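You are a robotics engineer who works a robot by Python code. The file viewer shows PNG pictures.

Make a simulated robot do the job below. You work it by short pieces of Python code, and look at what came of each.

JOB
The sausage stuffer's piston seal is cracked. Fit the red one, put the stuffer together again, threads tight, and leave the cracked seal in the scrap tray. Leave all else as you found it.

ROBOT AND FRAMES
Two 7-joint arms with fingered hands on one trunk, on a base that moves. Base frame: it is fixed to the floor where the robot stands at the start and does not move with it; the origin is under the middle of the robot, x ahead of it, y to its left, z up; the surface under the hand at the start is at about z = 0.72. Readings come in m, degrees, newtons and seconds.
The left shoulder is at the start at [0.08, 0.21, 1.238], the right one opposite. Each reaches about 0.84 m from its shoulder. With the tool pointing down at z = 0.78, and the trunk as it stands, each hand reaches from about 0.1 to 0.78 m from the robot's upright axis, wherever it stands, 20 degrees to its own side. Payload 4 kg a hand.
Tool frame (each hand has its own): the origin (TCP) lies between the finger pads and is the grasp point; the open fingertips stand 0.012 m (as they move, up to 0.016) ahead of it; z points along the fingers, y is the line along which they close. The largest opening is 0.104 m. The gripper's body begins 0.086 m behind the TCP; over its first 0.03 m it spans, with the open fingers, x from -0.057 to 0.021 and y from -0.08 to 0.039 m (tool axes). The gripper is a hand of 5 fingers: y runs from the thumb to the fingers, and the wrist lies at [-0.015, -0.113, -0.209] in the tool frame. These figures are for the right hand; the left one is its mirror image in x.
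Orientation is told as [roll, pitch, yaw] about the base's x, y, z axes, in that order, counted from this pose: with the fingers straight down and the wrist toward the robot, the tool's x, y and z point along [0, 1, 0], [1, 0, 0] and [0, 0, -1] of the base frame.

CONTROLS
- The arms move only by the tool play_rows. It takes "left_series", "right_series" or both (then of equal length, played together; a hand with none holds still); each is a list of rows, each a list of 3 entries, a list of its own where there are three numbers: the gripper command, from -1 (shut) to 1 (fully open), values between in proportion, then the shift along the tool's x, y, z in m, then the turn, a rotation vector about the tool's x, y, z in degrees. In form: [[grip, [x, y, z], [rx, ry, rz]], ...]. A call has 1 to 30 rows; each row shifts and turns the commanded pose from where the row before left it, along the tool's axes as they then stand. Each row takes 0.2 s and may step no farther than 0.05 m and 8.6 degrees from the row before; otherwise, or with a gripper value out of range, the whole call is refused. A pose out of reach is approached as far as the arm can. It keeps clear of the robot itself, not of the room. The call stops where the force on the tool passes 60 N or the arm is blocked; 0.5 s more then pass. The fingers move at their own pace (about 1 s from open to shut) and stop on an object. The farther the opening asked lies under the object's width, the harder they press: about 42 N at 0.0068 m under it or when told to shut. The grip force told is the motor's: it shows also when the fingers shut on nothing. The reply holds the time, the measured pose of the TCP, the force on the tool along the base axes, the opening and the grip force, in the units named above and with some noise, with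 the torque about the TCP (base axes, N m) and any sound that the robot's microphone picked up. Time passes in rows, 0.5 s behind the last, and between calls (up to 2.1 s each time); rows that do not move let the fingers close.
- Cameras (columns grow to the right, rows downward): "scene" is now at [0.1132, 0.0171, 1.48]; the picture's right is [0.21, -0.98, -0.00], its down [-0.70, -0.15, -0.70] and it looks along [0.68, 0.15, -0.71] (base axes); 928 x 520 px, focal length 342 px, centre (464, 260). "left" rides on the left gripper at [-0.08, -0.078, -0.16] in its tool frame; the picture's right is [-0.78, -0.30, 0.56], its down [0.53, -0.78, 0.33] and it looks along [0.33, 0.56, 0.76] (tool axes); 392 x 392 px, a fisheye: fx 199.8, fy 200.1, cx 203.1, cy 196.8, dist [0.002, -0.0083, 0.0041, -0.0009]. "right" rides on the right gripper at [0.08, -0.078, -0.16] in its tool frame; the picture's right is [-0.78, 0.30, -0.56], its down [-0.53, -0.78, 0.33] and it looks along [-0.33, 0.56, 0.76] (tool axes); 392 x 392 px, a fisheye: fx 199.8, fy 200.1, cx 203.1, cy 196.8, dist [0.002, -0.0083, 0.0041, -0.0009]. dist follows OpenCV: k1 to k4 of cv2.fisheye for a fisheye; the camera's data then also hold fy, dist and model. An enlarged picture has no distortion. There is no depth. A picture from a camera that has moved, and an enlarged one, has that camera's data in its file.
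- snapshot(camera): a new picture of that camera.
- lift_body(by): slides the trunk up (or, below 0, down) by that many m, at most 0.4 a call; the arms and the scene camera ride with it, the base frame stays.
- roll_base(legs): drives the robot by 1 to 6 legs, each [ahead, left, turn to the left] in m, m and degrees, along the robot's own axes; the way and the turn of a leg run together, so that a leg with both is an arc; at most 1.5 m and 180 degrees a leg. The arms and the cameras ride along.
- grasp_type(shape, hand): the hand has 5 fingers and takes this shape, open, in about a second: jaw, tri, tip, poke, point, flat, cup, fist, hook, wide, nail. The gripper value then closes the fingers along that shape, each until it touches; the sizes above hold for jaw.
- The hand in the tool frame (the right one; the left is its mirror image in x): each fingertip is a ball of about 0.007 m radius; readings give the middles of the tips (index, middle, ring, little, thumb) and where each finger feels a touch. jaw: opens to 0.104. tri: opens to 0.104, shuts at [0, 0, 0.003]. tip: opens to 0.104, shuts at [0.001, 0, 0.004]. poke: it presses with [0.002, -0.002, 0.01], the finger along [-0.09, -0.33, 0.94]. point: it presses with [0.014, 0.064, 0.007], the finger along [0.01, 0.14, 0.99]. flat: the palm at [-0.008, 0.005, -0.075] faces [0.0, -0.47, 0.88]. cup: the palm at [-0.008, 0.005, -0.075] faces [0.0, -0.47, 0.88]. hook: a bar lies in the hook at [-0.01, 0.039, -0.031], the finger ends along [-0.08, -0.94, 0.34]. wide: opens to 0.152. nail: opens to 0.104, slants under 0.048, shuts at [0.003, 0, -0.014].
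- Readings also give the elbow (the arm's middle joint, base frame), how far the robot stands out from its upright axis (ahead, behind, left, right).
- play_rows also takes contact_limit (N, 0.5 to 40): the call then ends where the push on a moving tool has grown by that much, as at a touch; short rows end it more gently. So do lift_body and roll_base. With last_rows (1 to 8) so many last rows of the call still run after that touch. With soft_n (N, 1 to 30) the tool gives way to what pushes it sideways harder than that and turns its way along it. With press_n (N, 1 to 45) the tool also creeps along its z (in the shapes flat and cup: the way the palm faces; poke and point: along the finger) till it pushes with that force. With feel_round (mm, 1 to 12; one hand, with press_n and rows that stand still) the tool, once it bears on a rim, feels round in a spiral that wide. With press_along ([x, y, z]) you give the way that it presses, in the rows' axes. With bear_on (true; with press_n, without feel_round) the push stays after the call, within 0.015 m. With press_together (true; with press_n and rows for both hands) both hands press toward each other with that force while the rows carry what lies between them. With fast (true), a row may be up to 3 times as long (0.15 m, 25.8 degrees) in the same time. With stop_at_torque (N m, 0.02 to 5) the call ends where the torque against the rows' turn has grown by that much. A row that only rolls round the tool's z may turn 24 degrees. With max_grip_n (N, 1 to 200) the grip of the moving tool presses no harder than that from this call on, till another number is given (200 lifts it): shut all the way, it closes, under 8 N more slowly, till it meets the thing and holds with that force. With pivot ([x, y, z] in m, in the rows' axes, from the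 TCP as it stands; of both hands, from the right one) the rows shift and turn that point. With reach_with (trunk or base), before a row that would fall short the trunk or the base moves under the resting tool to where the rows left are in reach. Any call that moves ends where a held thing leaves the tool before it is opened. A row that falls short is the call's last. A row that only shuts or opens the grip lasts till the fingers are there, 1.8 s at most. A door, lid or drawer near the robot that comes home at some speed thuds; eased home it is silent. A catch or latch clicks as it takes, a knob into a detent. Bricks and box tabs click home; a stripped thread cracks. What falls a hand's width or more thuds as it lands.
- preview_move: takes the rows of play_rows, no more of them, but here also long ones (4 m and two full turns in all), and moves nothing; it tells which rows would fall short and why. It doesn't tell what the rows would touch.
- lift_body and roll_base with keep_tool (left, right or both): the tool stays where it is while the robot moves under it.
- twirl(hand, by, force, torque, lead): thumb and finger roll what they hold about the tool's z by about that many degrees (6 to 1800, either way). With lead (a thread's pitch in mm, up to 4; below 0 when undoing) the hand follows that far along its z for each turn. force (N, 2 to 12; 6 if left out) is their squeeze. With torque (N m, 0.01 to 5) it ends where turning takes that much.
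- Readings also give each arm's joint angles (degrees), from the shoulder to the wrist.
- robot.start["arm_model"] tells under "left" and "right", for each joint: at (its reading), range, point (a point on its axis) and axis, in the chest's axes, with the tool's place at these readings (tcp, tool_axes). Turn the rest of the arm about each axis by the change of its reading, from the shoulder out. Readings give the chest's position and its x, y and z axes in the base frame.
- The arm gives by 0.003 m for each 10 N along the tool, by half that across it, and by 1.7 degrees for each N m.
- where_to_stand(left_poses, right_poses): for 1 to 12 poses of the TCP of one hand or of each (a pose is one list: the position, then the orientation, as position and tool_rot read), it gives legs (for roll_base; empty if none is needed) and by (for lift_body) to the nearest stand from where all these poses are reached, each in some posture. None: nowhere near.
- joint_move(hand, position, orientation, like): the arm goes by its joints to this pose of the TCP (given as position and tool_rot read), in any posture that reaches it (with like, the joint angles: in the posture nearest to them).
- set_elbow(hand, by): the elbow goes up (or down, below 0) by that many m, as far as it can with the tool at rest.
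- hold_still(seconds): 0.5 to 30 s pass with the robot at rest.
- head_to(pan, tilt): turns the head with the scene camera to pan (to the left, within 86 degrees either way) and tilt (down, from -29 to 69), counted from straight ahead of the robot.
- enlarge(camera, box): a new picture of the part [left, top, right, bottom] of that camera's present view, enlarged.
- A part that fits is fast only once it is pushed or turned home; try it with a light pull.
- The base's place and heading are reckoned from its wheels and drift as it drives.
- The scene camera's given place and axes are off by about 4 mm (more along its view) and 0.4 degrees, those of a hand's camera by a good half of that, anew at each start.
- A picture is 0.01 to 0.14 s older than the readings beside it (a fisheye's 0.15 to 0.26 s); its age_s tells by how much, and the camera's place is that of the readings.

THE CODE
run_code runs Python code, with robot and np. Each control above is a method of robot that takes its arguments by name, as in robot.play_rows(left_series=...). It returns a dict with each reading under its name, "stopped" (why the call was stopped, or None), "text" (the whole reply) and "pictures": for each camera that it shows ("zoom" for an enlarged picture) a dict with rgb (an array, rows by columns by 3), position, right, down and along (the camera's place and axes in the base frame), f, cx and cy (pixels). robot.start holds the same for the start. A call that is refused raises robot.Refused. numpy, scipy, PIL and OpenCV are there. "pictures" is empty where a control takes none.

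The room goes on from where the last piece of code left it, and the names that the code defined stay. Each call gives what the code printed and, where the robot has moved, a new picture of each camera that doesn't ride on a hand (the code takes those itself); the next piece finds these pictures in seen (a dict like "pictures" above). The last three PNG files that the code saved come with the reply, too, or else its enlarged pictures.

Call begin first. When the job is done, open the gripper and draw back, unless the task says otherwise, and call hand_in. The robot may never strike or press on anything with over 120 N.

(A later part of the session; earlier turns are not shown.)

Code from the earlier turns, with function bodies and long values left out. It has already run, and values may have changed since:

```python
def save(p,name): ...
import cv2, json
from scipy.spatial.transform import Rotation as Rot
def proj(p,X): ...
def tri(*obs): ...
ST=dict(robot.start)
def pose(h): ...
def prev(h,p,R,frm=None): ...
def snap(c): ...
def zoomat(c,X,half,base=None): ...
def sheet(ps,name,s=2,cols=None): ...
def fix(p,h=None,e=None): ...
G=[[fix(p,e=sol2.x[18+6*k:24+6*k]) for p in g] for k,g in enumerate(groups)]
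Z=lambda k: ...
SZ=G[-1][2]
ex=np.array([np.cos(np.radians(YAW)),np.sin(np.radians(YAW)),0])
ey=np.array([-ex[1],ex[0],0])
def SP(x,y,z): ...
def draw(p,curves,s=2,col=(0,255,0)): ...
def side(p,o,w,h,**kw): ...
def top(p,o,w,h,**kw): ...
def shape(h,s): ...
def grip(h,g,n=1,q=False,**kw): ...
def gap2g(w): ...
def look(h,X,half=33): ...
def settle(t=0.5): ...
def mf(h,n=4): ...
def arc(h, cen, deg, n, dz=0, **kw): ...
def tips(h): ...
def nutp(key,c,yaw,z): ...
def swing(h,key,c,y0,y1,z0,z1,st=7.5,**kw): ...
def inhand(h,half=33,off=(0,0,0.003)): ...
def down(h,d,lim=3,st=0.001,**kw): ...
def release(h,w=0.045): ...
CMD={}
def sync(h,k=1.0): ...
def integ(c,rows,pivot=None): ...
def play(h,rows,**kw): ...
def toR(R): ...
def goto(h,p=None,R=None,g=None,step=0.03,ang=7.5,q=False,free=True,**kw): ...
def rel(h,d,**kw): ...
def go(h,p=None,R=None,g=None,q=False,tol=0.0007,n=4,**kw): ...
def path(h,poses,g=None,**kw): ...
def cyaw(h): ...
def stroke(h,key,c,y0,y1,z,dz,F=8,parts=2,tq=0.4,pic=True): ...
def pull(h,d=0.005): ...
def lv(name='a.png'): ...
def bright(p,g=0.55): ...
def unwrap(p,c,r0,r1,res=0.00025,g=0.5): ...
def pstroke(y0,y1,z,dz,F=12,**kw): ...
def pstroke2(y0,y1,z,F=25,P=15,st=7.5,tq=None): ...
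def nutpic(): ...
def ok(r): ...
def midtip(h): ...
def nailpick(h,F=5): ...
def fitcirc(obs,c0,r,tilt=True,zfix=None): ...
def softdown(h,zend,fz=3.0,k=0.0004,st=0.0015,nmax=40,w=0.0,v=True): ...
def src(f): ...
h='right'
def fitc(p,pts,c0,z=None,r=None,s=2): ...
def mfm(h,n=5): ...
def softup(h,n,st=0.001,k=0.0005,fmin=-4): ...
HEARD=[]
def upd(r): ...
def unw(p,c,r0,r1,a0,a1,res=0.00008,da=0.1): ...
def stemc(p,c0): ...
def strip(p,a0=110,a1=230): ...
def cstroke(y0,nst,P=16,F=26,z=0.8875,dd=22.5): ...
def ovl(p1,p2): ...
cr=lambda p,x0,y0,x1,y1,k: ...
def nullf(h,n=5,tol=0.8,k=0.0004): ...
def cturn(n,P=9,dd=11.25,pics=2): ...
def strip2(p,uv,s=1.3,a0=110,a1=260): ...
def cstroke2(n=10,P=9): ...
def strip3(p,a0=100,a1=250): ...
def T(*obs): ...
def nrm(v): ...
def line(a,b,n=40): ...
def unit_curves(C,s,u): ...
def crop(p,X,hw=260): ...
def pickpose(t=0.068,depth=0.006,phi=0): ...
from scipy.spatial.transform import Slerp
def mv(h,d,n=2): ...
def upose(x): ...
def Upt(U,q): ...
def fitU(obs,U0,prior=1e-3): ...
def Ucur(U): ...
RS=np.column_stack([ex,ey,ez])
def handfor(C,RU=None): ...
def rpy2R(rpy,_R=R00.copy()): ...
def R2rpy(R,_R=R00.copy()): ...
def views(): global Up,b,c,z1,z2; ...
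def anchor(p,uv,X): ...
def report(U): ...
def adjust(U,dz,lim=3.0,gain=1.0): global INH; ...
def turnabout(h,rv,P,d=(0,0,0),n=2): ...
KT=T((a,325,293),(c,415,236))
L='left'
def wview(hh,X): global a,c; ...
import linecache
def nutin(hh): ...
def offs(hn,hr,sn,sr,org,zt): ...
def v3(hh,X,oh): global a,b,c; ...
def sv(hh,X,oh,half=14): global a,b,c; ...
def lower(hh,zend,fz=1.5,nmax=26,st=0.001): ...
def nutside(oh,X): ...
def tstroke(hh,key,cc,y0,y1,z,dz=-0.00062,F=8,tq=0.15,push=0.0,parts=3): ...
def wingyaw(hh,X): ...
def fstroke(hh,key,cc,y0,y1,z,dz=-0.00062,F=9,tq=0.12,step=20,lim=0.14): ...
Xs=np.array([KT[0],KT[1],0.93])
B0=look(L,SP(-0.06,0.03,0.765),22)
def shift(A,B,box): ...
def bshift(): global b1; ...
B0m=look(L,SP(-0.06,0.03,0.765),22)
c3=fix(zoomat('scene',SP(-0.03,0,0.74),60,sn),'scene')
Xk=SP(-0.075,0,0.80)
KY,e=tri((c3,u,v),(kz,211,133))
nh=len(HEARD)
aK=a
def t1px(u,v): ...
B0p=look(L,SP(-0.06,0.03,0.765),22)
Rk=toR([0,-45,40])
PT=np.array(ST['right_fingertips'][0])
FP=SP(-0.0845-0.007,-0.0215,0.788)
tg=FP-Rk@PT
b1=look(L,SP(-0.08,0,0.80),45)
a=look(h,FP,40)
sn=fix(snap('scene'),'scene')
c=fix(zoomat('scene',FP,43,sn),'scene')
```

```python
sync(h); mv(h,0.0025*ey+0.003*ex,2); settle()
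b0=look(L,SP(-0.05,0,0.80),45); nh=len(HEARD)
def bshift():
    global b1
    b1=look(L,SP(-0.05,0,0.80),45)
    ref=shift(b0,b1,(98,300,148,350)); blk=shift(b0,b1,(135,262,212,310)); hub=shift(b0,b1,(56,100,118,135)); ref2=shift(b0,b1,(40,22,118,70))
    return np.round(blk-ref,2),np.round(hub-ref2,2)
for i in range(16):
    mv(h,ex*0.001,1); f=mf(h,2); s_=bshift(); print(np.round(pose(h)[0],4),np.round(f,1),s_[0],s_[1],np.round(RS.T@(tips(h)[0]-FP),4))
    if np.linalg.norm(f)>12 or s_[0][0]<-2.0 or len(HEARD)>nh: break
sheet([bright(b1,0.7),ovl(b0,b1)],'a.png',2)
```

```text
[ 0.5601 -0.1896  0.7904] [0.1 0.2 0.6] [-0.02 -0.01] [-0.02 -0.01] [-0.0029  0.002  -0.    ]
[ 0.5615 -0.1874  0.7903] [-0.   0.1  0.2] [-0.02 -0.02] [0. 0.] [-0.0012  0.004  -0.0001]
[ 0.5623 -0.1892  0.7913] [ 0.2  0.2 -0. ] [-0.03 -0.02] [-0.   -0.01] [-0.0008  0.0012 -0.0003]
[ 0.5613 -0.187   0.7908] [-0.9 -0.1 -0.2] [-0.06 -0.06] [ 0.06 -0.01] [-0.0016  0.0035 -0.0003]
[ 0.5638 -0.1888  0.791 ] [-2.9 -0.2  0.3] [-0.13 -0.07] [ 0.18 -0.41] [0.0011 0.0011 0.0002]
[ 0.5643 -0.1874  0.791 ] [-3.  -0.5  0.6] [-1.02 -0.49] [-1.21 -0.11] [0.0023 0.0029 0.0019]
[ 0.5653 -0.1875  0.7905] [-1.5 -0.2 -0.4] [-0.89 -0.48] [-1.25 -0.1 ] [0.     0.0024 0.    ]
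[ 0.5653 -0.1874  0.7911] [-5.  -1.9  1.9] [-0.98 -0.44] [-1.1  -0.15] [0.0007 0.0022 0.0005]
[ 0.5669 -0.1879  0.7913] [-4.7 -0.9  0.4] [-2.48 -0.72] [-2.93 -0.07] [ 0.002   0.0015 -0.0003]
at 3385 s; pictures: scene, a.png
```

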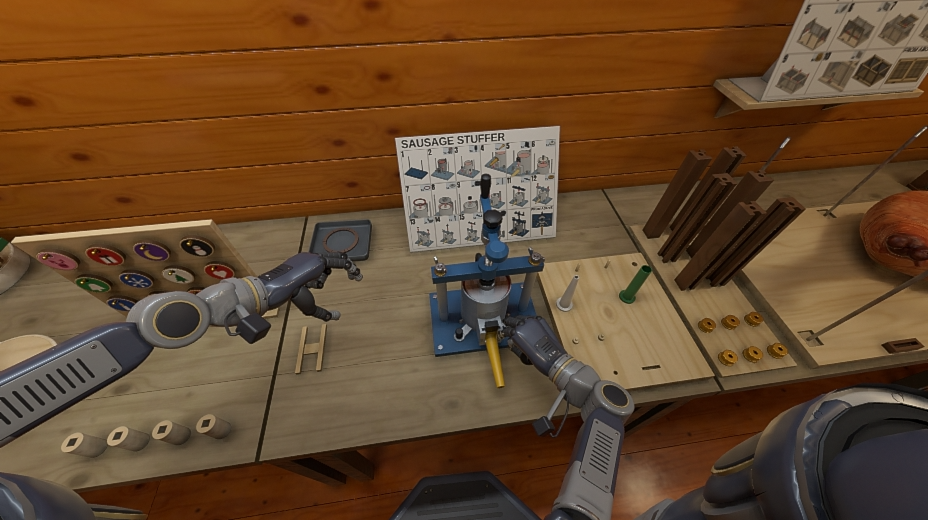

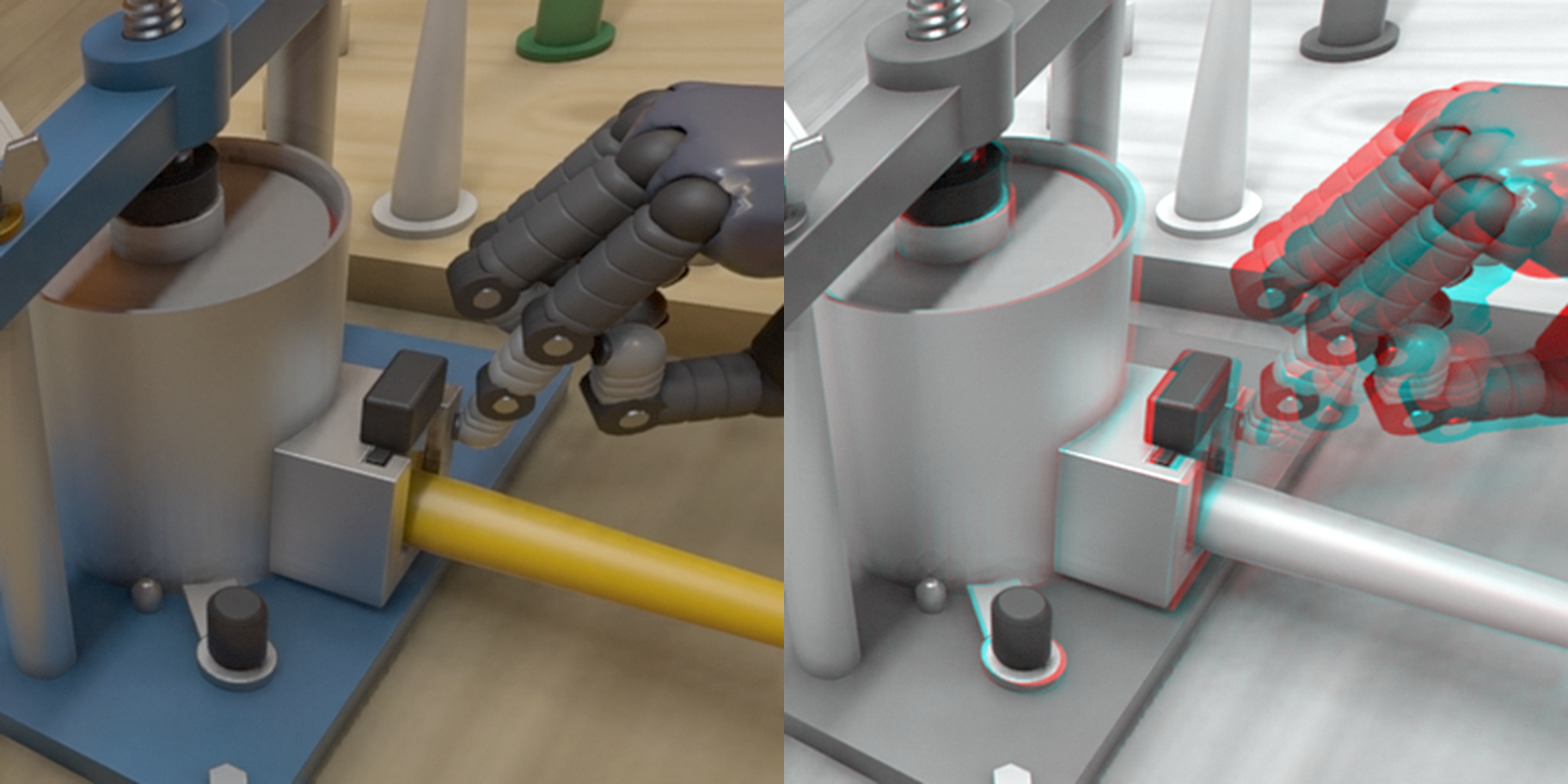

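```python
sync(h); mv(h,-0.004*ex,2); mv(h,-0.012*ex-0.008*ey,3)
ok(goto(h,pose(h)[0]+[-0.01,-0.03,0.06],q=True,step=0.01,contact_limit=4))
ok(goto(h,[0.56,-0.30,0.94],toR([0,-20,40]),q=True,step=0.015,ang=5)); print(ST['right_elbow'],ST['right_joint angles'])
sn=fix(snap('scene'),'scene'); c3=fix(zoomat('scene',SP(-0.03,0,0.80),60,sn),'scene')
A_=top(bright(SZ,0.7),SP(-0.02,0,0.80),0.24,0.16,res=0.0003,grid=0); B_=top(bright(c3,0.7),SP(-0.02,0,0.80),0.24,0.16,res=0.0003,grid=0)
sheet([A_,B_,ovl(A_,B_),top(bright(c3,0.7),SP(-0.05,0,0.74),0.24,0.16,res=0.0003,grid=0)],'a.png',1,2)
b=look(L,Xs,55); c=fix(zoomat('scene',Xs,70,sn),'scene')
sheet([side(bright(p_,0.7),Xs,0.12,0.2,res=0.0002,grid=0.01) for p_ in (b,c)],'b.png',1); print(HEARD)
```

```text
[0.2197, -0.304, 0.9249] [62.9, 0.7, -27.3, 120.6, 52.4, -91.7, -53.5]
[(3321.7, 'pop'), (3360.6, 'snap')]
at 3392 s; pictures: scene, a.png, b.png
```

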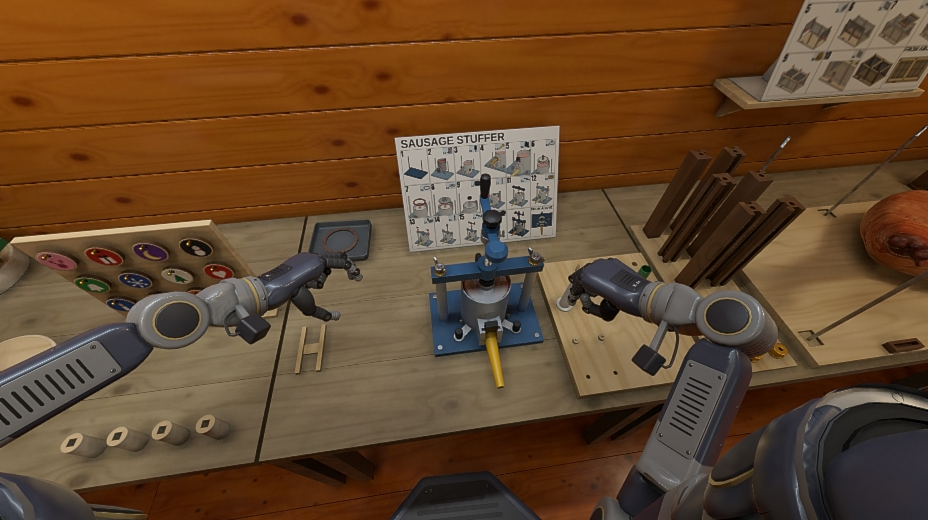

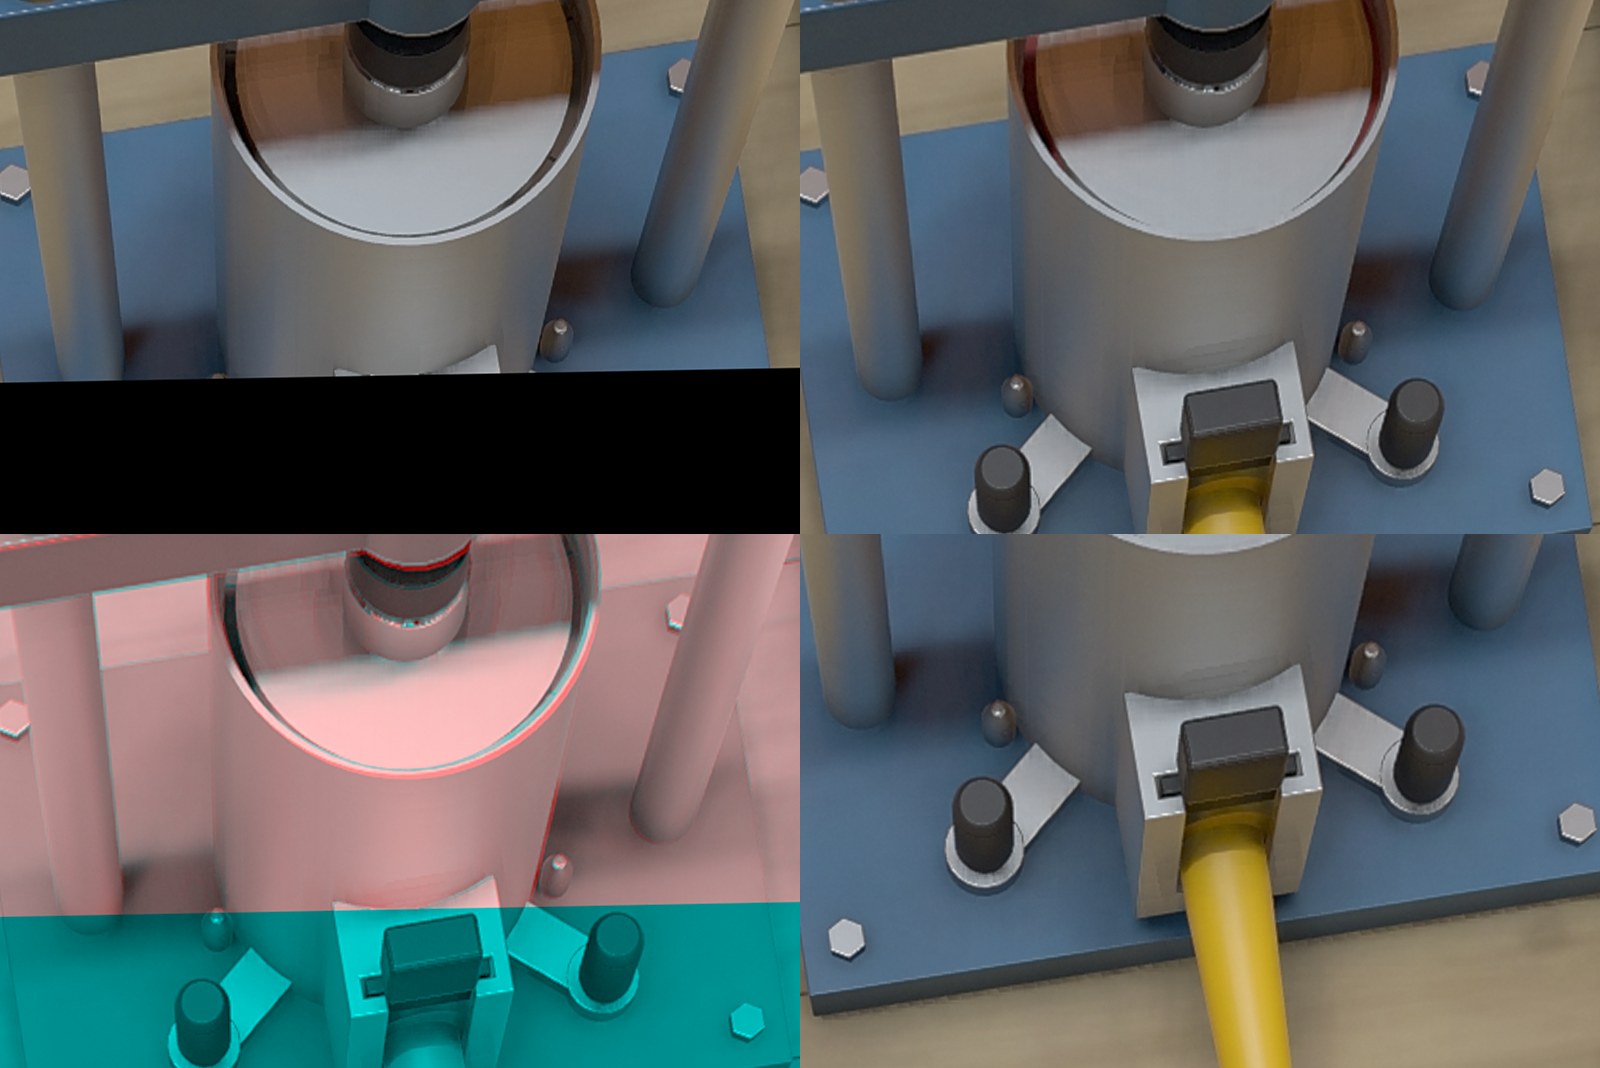

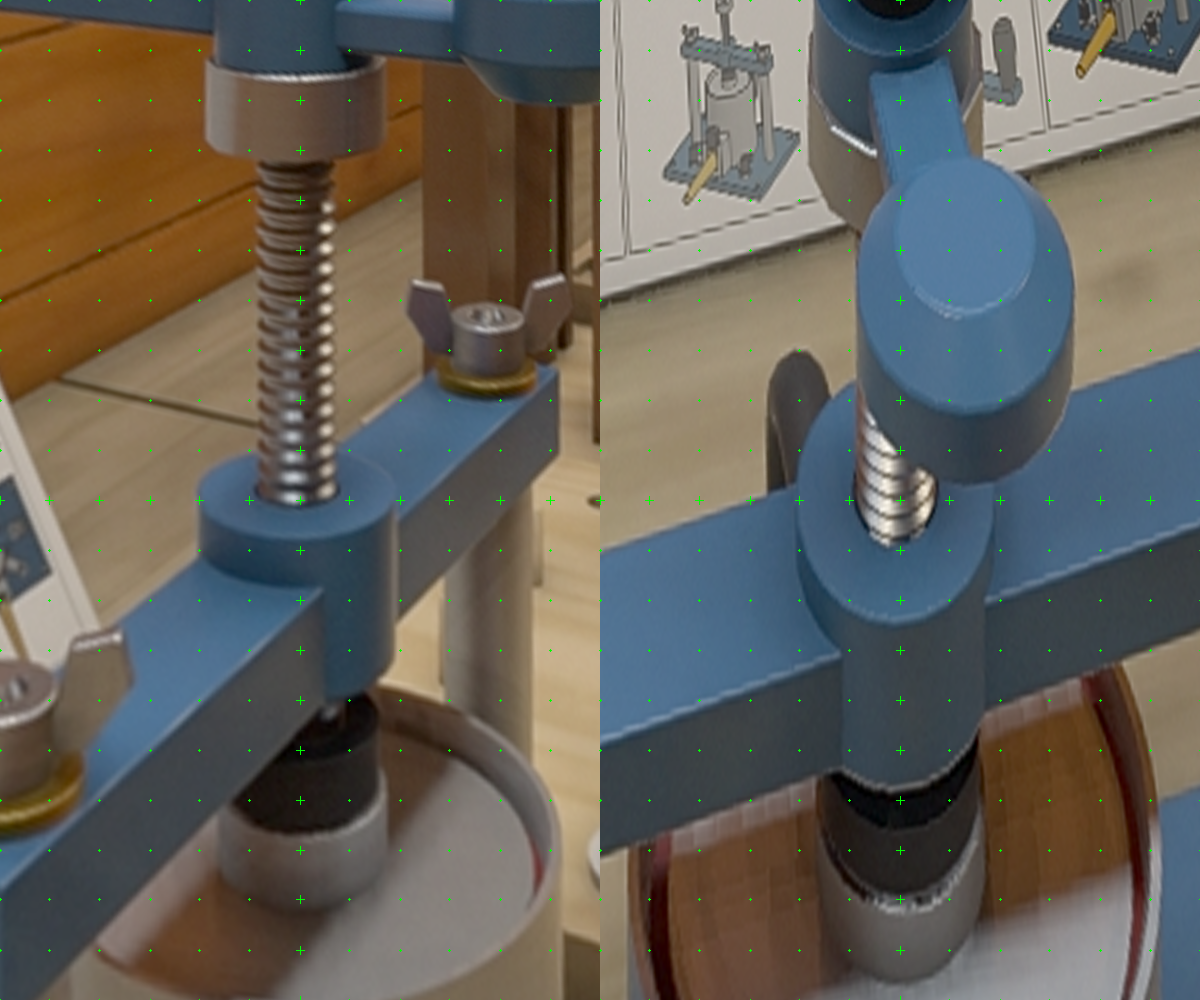

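```python
shape(h,'tri'); grip(h,gap2g(0.036),n=2,q=True,max_grip_n=8)
ok(goto(h,[0.62,-0.36,1.06],toR([0,0,60]),q=True,step=0.02)); print(ST['right_elbow'],ST['right_joint angles'])
ok(goto(h,[0.70,-0.25,1.13],toR([0,0,85]),q=True,step=0.02)); print(ST['right_elbow'],ST['right_joint angles'])
HH=np.array([0.7285,-0.141,1.081])
go(h,HH+[0,0,0.03],toR([0,0,90]),step=0.015,n=1,contact_limit=4); print(ST['right_elbow'],ST['right_joint angles'])
a=look(h,HH,33); sheet([draw(bright(a,0.7),[]),top(bright(a,0.7),HH,0.06,0.06,res=0.06/784)],'a.png',1)
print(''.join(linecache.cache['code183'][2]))
```

```text
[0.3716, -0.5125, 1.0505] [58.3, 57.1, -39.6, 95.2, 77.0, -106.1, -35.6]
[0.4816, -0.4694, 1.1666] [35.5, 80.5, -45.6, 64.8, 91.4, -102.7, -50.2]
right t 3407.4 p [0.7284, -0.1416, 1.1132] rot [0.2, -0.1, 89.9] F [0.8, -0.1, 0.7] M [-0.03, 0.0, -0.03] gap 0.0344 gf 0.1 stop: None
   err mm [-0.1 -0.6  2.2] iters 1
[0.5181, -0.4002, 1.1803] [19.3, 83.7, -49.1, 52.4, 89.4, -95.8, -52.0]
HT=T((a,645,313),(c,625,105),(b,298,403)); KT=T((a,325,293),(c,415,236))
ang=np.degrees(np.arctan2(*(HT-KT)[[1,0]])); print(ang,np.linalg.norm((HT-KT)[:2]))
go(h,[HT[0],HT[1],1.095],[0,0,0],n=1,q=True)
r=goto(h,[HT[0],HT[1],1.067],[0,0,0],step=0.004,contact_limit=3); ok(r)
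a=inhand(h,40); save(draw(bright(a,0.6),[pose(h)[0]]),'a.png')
at 3407 s; pictures: scene, a.png
```

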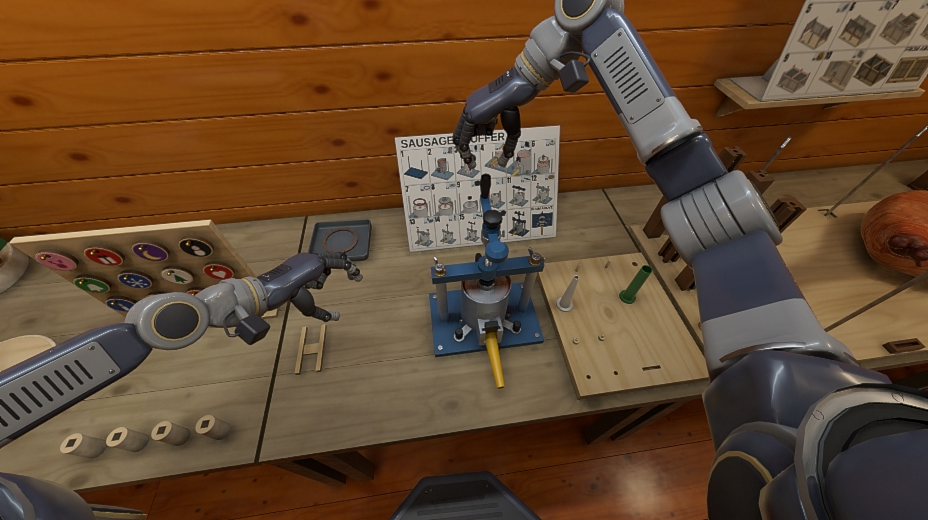

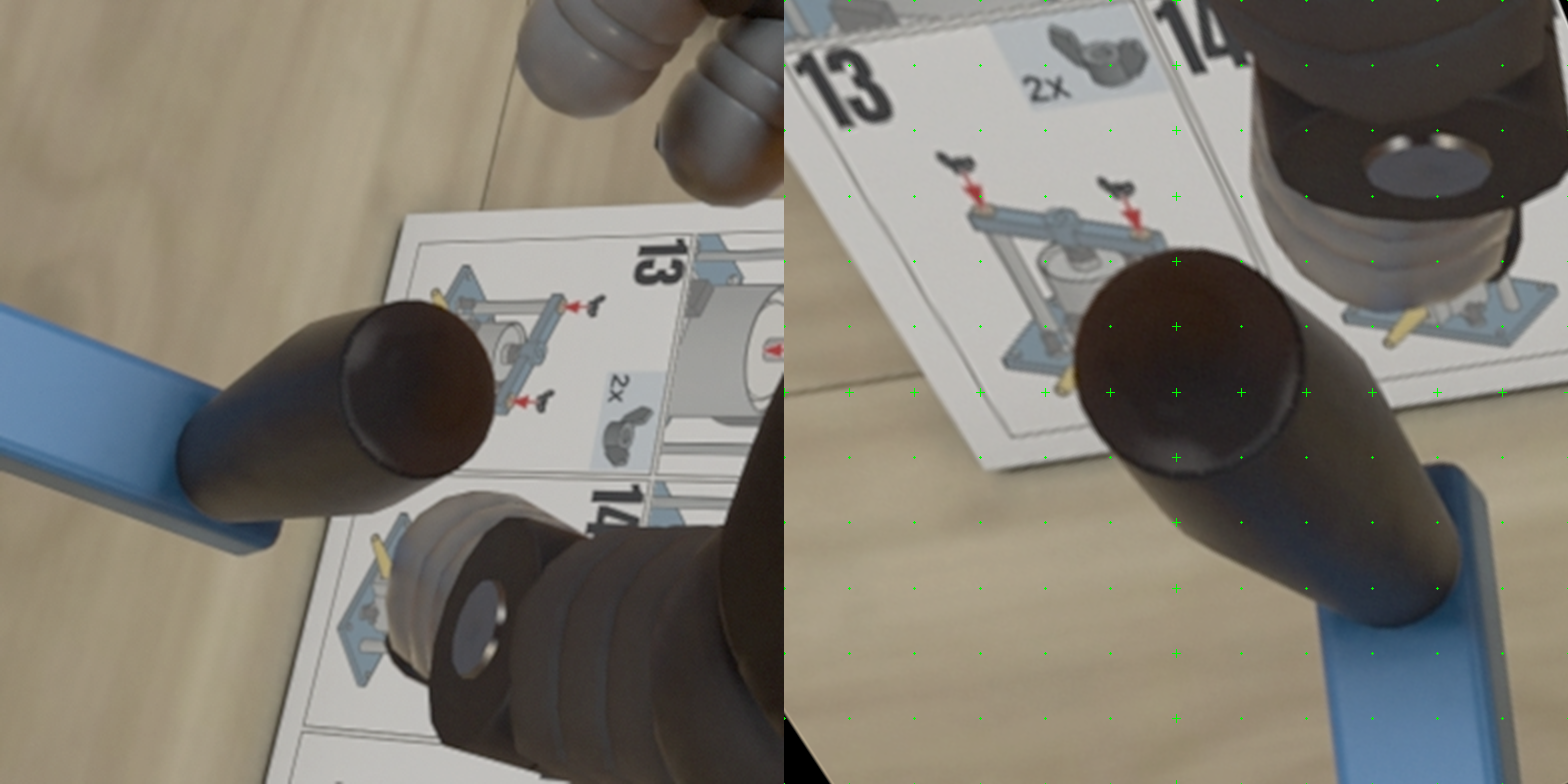

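```python
HH=np.array([0.7306,-0.1418,1.081])
go(h,HH+[0,0.001,0.012],toR([0,0,90]),step=0.006,n=1,contact_limit=4,q=True)
r=goto(h,[HH[0],HH[1]+0.001,1.067],toR([0,0,90]),step=0.004,contact_limit=3); ok(r)
sync(h); grip(h,-1,n=4,max_grip_n=8,q=True); print(nullf(h),ST['right_touch'])
def ctorq():
    f,m=mfm(h,3); p=pose(h)[0]; d=p[:2]-KT[:2]; ang=np.degrees(np.arctan2(d[1],d[0]))
    fm=mf(h,3); tq=d[0]*fm[1]-d[1]*fm[0]+m[2]; rad=fm[:2]@nrm(d)
    print('  ang %.1f r %.4f z %.4f'%(ang,np.linalg.norm(d),p[2]),np.round(fm,1),'Mz %.3f torque %.3f radial %.1f'%(m[2],tq,rad)); return tq,rad,nrm(np.r_[d,0])
ctorq()
for i in range(5):
    sync(h,0.5); r=arc(h,KT,-14,4,dz=-0.00012,contact_limit=5); tq,rad,u=ctorq()
    if r['stopped'] or tq>0.2: print(r['stopped']); break
    if abs(rad)>1.5: mv(h,np.clip(0.0003*rad,-0.001,0.001)*u,1)
print(ST['right_elbow'],ST['right_joint angles'])
```

```text
right t 3412.1 p [0.7301, -0.1419, 1.0694] rot [-0.1, 0.0, 90.0] F [-0.4, 0.5, -0.5] M [-0.01, -0.01, 0.0] gap 0.0344 gf 0.2 stop: None
[-0.08 -0.78 -0.25] [[0.0067, 0.0113, 0.0042], [-0.0046, 0.009, 0.0038], None, None, [0.0009, -0.0088, 0.004]]
  ang 7.3 r 0.0805 z 1.0689 [-0.3 -0.1 -0.2] Mz -0.007 torque -0.013 radial -0.3
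  ang -5.6 r 0.0811 z 1.0685 [0.5 1.6 1.4] Mz -0.020 torque 0.113 radial 0.3
  ang -20.2 r 0.0801 z 1.0682 [0.6 1.2 1.7] Mz -0.023 torque 0.086 radial 0.2
  ang -34.0 r 0.0814 z 1.0684 [-0.5  1.1  1.7] Mz 0.007 torque 0.057 radial -1.0
  ang -47.6 r 0.0809 z 1.0683 [0.5 1.4 1.3] Mz -0.023 torque 0.084 radial -0.8
  ang -62.2 r 0.0811 z 1.0686 [0.6 1.  1.3] Mz -0.013 torque 0.069 radial -0.6
[0.4491, -0.486, 1.107] [40.8, 68.7, -57.6, 99.4, 51.9, -90.8, 26.2]
at 3434 s; pictures: scene
```

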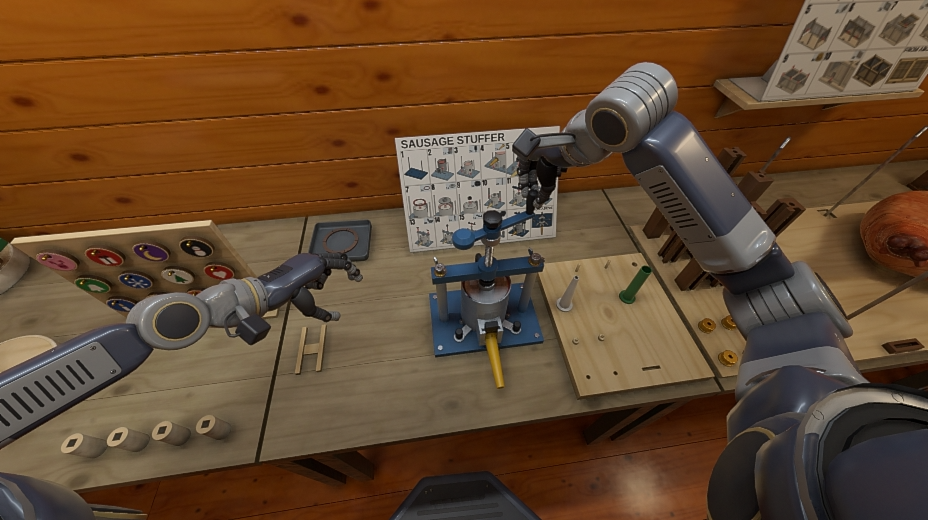

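```python
for i in range(9):
    sync(h,0.5); r=arc(h,KT,-5,3,dz=-0.00004,contact_limit=4); tq,rad,u=ctorq()
    if r['stopped'] or tq>0.24: print(r['stopped']); break
    if abs(rad)>1.5: mv(h,np.clip(0.0003*rad,-0.001,0.001)*u,1)
print(ST['right_elbow'],ST['right_joint angles'],ST['right_tool_rot'])
b=look(L,Xs,55); b2=look(L,SP(0,0,0.89),16); sheet([side(bright(b,0.7),Xs,0.12,0.2,res=0.00025,grid=0.01),dict(rgb=cv2.resize(bright(b2,0.5)['rgb'],(800,800),interpolation=cv2.INTER_CUBIC))],'a.png',1)
```

```text
ang -67.0 r 0.0812 z 1.0686 [0.5 0.8 1.8] Mz -0.013 torque 0.051 radial -0.5
  ang -72.0 r 0.0800 z 1.0686 [0.7 0.5 1. ] Mz 0.007 torque 0.072 radial -0.3
  ang -76.5 r 0.0797 z 1.0695 [0.6 1.4 0.2] Mz 0.003 torque 0.075 radial -1.2
  ang -81.7 r 0.0819 z 1.0674 [1.1 0.9 1.4] Mz -0.013 torque 0.084 radial -0.8
  ang -86.7 r 0.0804 z 1.0675 [0.9 1.2 1.8] Mz 0.020 torque 0.101 radial -1.1
  ang -91.1 r 0.0827 z 1.0684 [-0.   1.9  1.4] Mz 0.003 torque -0.001 radial -1.9
  ang -96.2 r 0.0820 z 1.0692 [ 1.  -0.1  1.9] Mz 0.000 torque 0.085 radial -0.0
  ang -101.0 r 0.0821 z 1.0689 [ 1.3 -0.1  1.9] Mz -0.033 torque 0.071 radial -0.2
  ang -104.2 r 0.0809 z 1.0667 [-0.5  0.8  2.7] Mz 0.000 torque -0.055 radial -0.7
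stopped in row 3 (right hand): the force on the tool changed by as much as was asked; the commanded pose now lies on the row's line, as far along as the tool got
[0.4769, -0.4914, 1.1983] [38.1, 85.0, -75.4, 110.2, 51.7, -108.6, 89.1] [-0.2, 0.2, -23.4]
at 3460 s; pictures: scene, a.png
```

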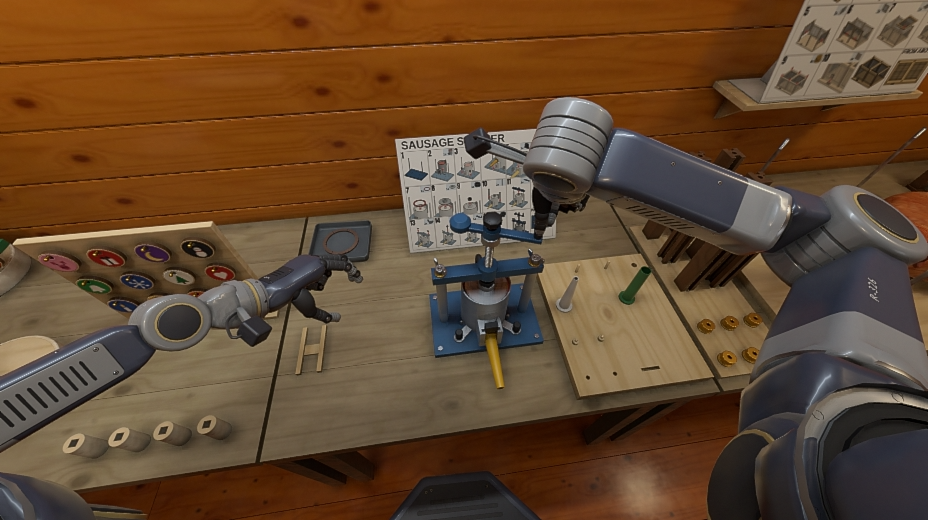

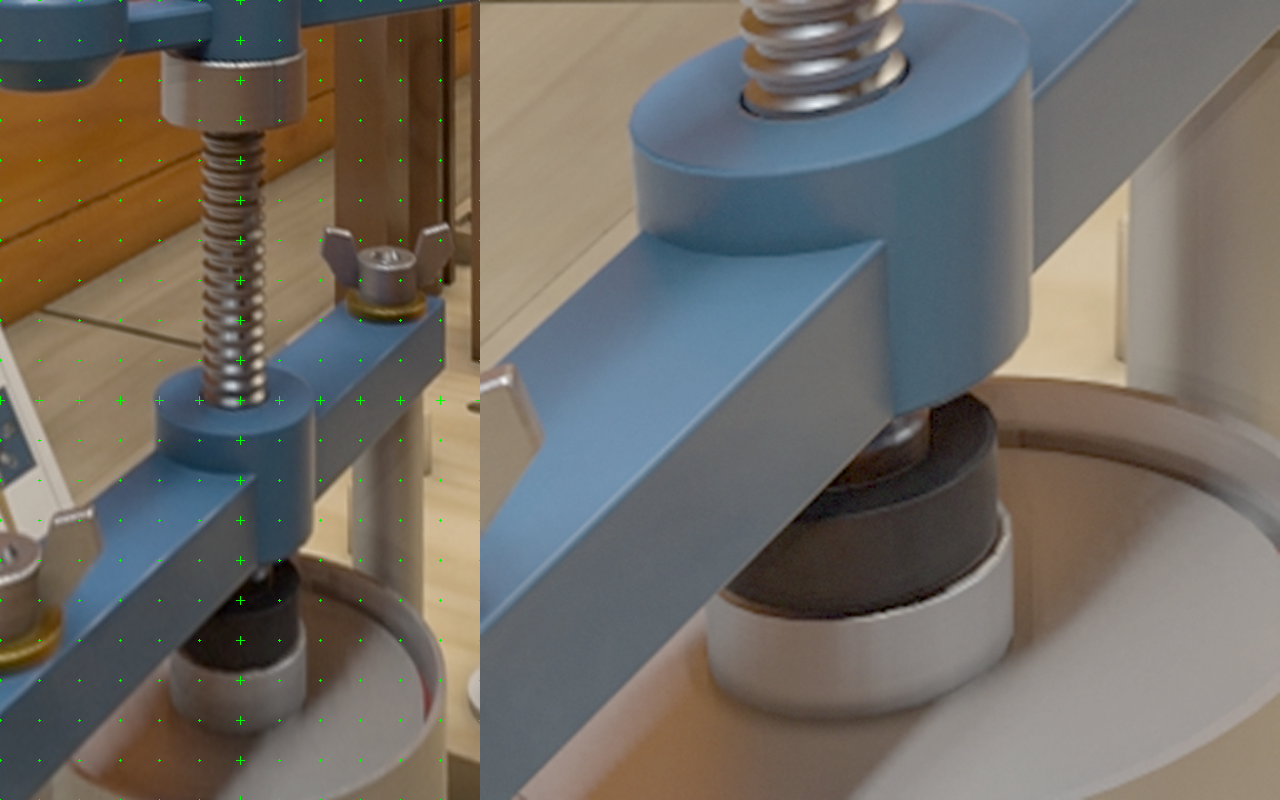

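```python
sn=fix(snap('scene'),'scene'); Xq=np.array([KT[0],KT[1],0.985]); c=fix(zoomat('scene',Xq,43,sn),'scene')
A_=side(bright(SZ,0.7),Xq,0.10,0.18,res=0.0002,grid=0.01); B_=side(bright(c,0.7),Xq,0.10,0.18,res=0.0002,grid=0.01)
sheet([A_,B_,ovl(A_,B_)],'a.png',1,3); print(SZ['position'],c['position'])
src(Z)
for k in (G.keys() if isinstance(G,dict) else range(len(G))):
    z_=Z(k); u,v=proj(z_,Xq); print(k,np.round(z_['position'],3),z_['rgb'].shape,round(u),round(v),round(z_['f']))
```

```text
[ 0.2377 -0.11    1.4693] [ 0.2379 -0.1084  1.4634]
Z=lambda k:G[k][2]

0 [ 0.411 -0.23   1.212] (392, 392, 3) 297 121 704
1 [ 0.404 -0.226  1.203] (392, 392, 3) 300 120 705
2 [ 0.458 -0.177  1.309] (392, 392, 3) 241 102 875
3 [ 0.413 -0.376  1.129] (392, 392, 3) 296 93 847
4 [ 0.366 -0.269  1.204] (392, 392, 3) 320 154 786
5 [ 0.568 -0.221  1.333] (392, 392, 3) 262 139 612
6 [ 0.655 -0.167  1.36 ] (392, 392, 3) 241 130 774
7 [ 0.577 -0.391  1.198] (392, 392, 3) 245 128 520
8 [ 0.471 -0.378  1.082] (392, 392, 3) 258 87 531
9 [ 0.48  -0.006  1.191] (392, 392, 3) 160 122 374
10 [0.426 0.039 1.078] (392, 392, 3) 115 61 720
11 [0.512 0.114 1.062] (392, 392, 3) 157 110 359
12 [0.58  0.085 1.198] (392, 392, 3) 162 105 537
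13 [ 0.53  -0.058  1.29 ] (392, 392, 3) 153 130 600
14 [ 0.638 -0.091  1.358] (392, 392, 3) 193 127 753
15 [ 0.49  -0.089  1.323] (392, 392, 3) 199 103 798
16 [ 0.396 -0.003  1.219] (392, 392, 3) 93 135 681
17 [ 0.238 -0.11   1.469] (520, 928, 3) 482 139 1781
at 3460 s; pictures: a.png
```

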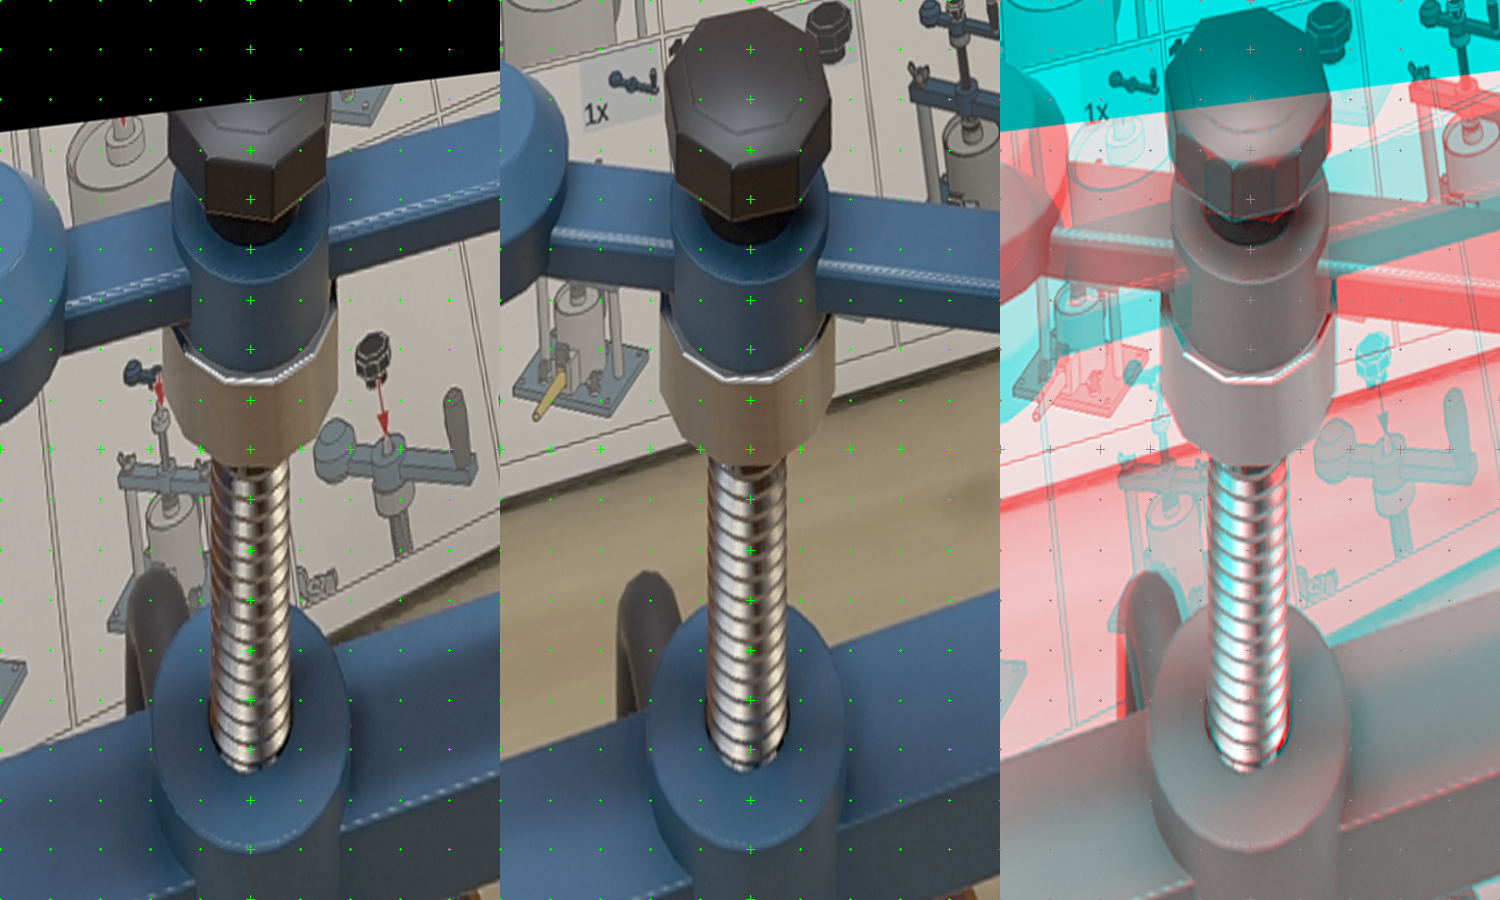

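```python
Rl=toR([0,-80,-45]); camT=np.array([-0.08,-0.078,-0.16]); pl=np.array([0.43,0.10,0.897])-Rl@camT
print(np.round(pl,3),np.round(pl+Rl@[0.015,-0.113,-0.209],3)); sync(L); t=prev(L,pl,Rl)['text']; print(t)
assert 'every row is in reach' in t
p0,Ra=CMD[L]; sl=Slerp([0,1],Rot.from_matrix([Ra,Rl]))
for t in (0.34,0.67,1.0):
    ok(goto(L,p0+(pl-p0)*t,sl(t).as_matrix(),q=True,ang=5,contact_limit=6)); print(ST['left_elbow'],ST['left_joint angles'])
settle(); Xg=np.array([KT[0],KT[1],0.888]); b=look(L,Xg,16); print(b['position'])
sheet([side(bright(b,0.5),Xg,0.05,0.05,res=0.05/800,grid=0.005),side(bright(Z(10),0.5),Xg,0.05,0.05,res=0.05/800,grid=0.005)],'a.png',1)
```

```text
[0.608 0.036 0.946] [0.459 0.206 0.871]
every row is in reach
left fingertips at the last pose, as now bent (base frame): [[0.609, 0.02, 0.98], [0.621, 0.032, 0.98], [0.585, 0.091, 0.948], [0.589, 0.104, 0.948], [0.605, 0.036, 0.908]]
[0.1208, 0.3035, 1.0166] [98.2, 43.7, -109.7, 105.1, 112.7, -29.2, -60.8]
[0.1224, 0.2287, 0.9601] [104.5, 26.5, -110.6, 92.6, 134.7, -43.9, -101.3]
[0.1632, 0.168, 0.9329] [86.8, 12.5, -88.4, 73.6, 142.2, -66.9, -123.1]
[0.4334 0.0988 0.8972]
at 3466 s; pictures: scene, a.png
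```

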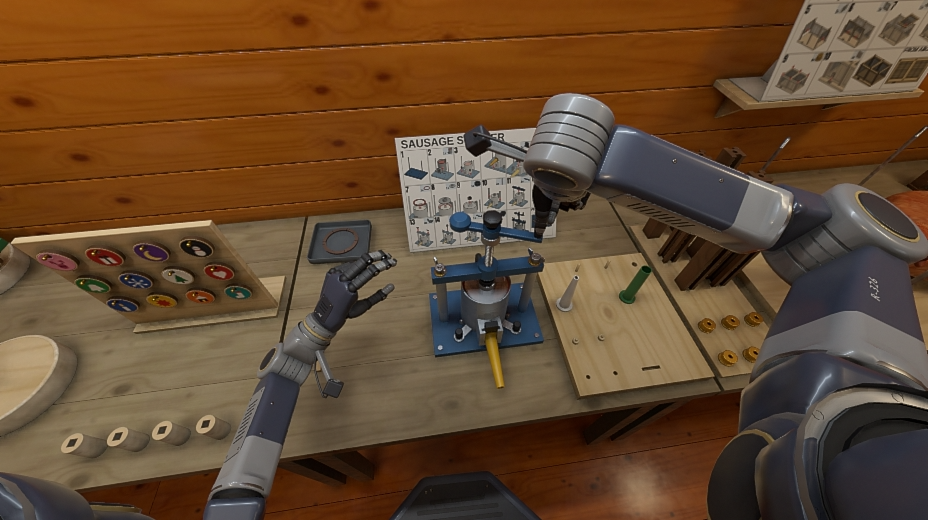

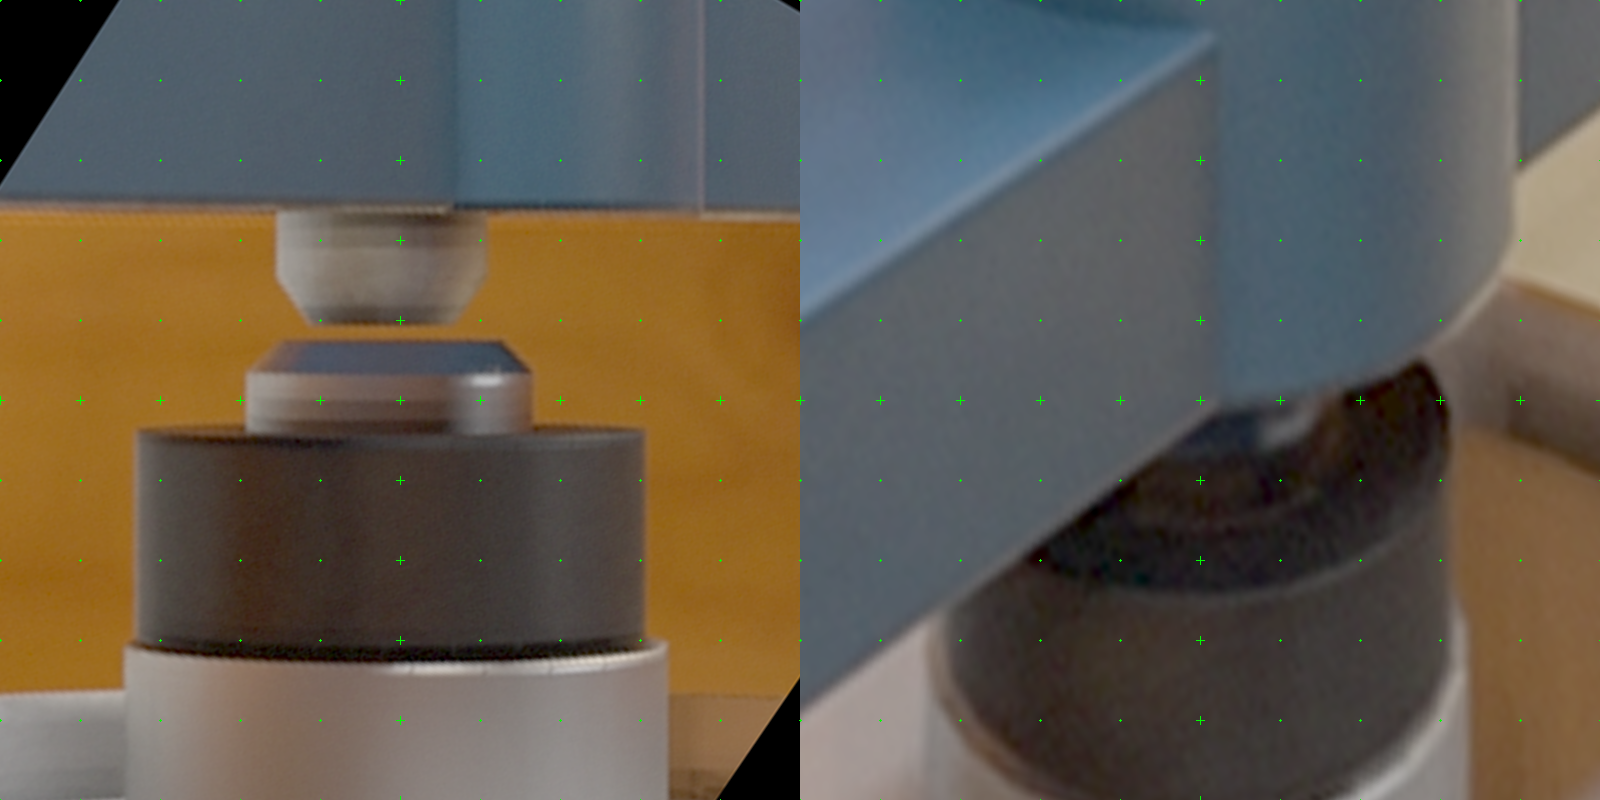

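```python
bG0=b
release(h,0.036); sync(h); p=pose(h)[0]
ok(goto(h,p+[0,0,0.035],step=0.006,contact_limit=4,q=True))
ok(goto(h,None,toR([0,0,70]),q=True)); settle(); print(ST['right_elbow'],ST['right_joint angles'])
Hc=np.array([p[0],p[1],1.081]); a=look(h,Hc,33); sheet([top(bright(a,0.7),Hc,0.06,0.06,res=0.06/784)],'a.png',1); print(Hc)
```

```text
[0.4179, -0.5466, 1.1871] [53.7, 83.3, -65.8, 93.9, 100.2, -80.6, -24.2]
[ 0.6313 -0.2315  1.081 ]
at 3475 s; pictures: scene, a.png
```

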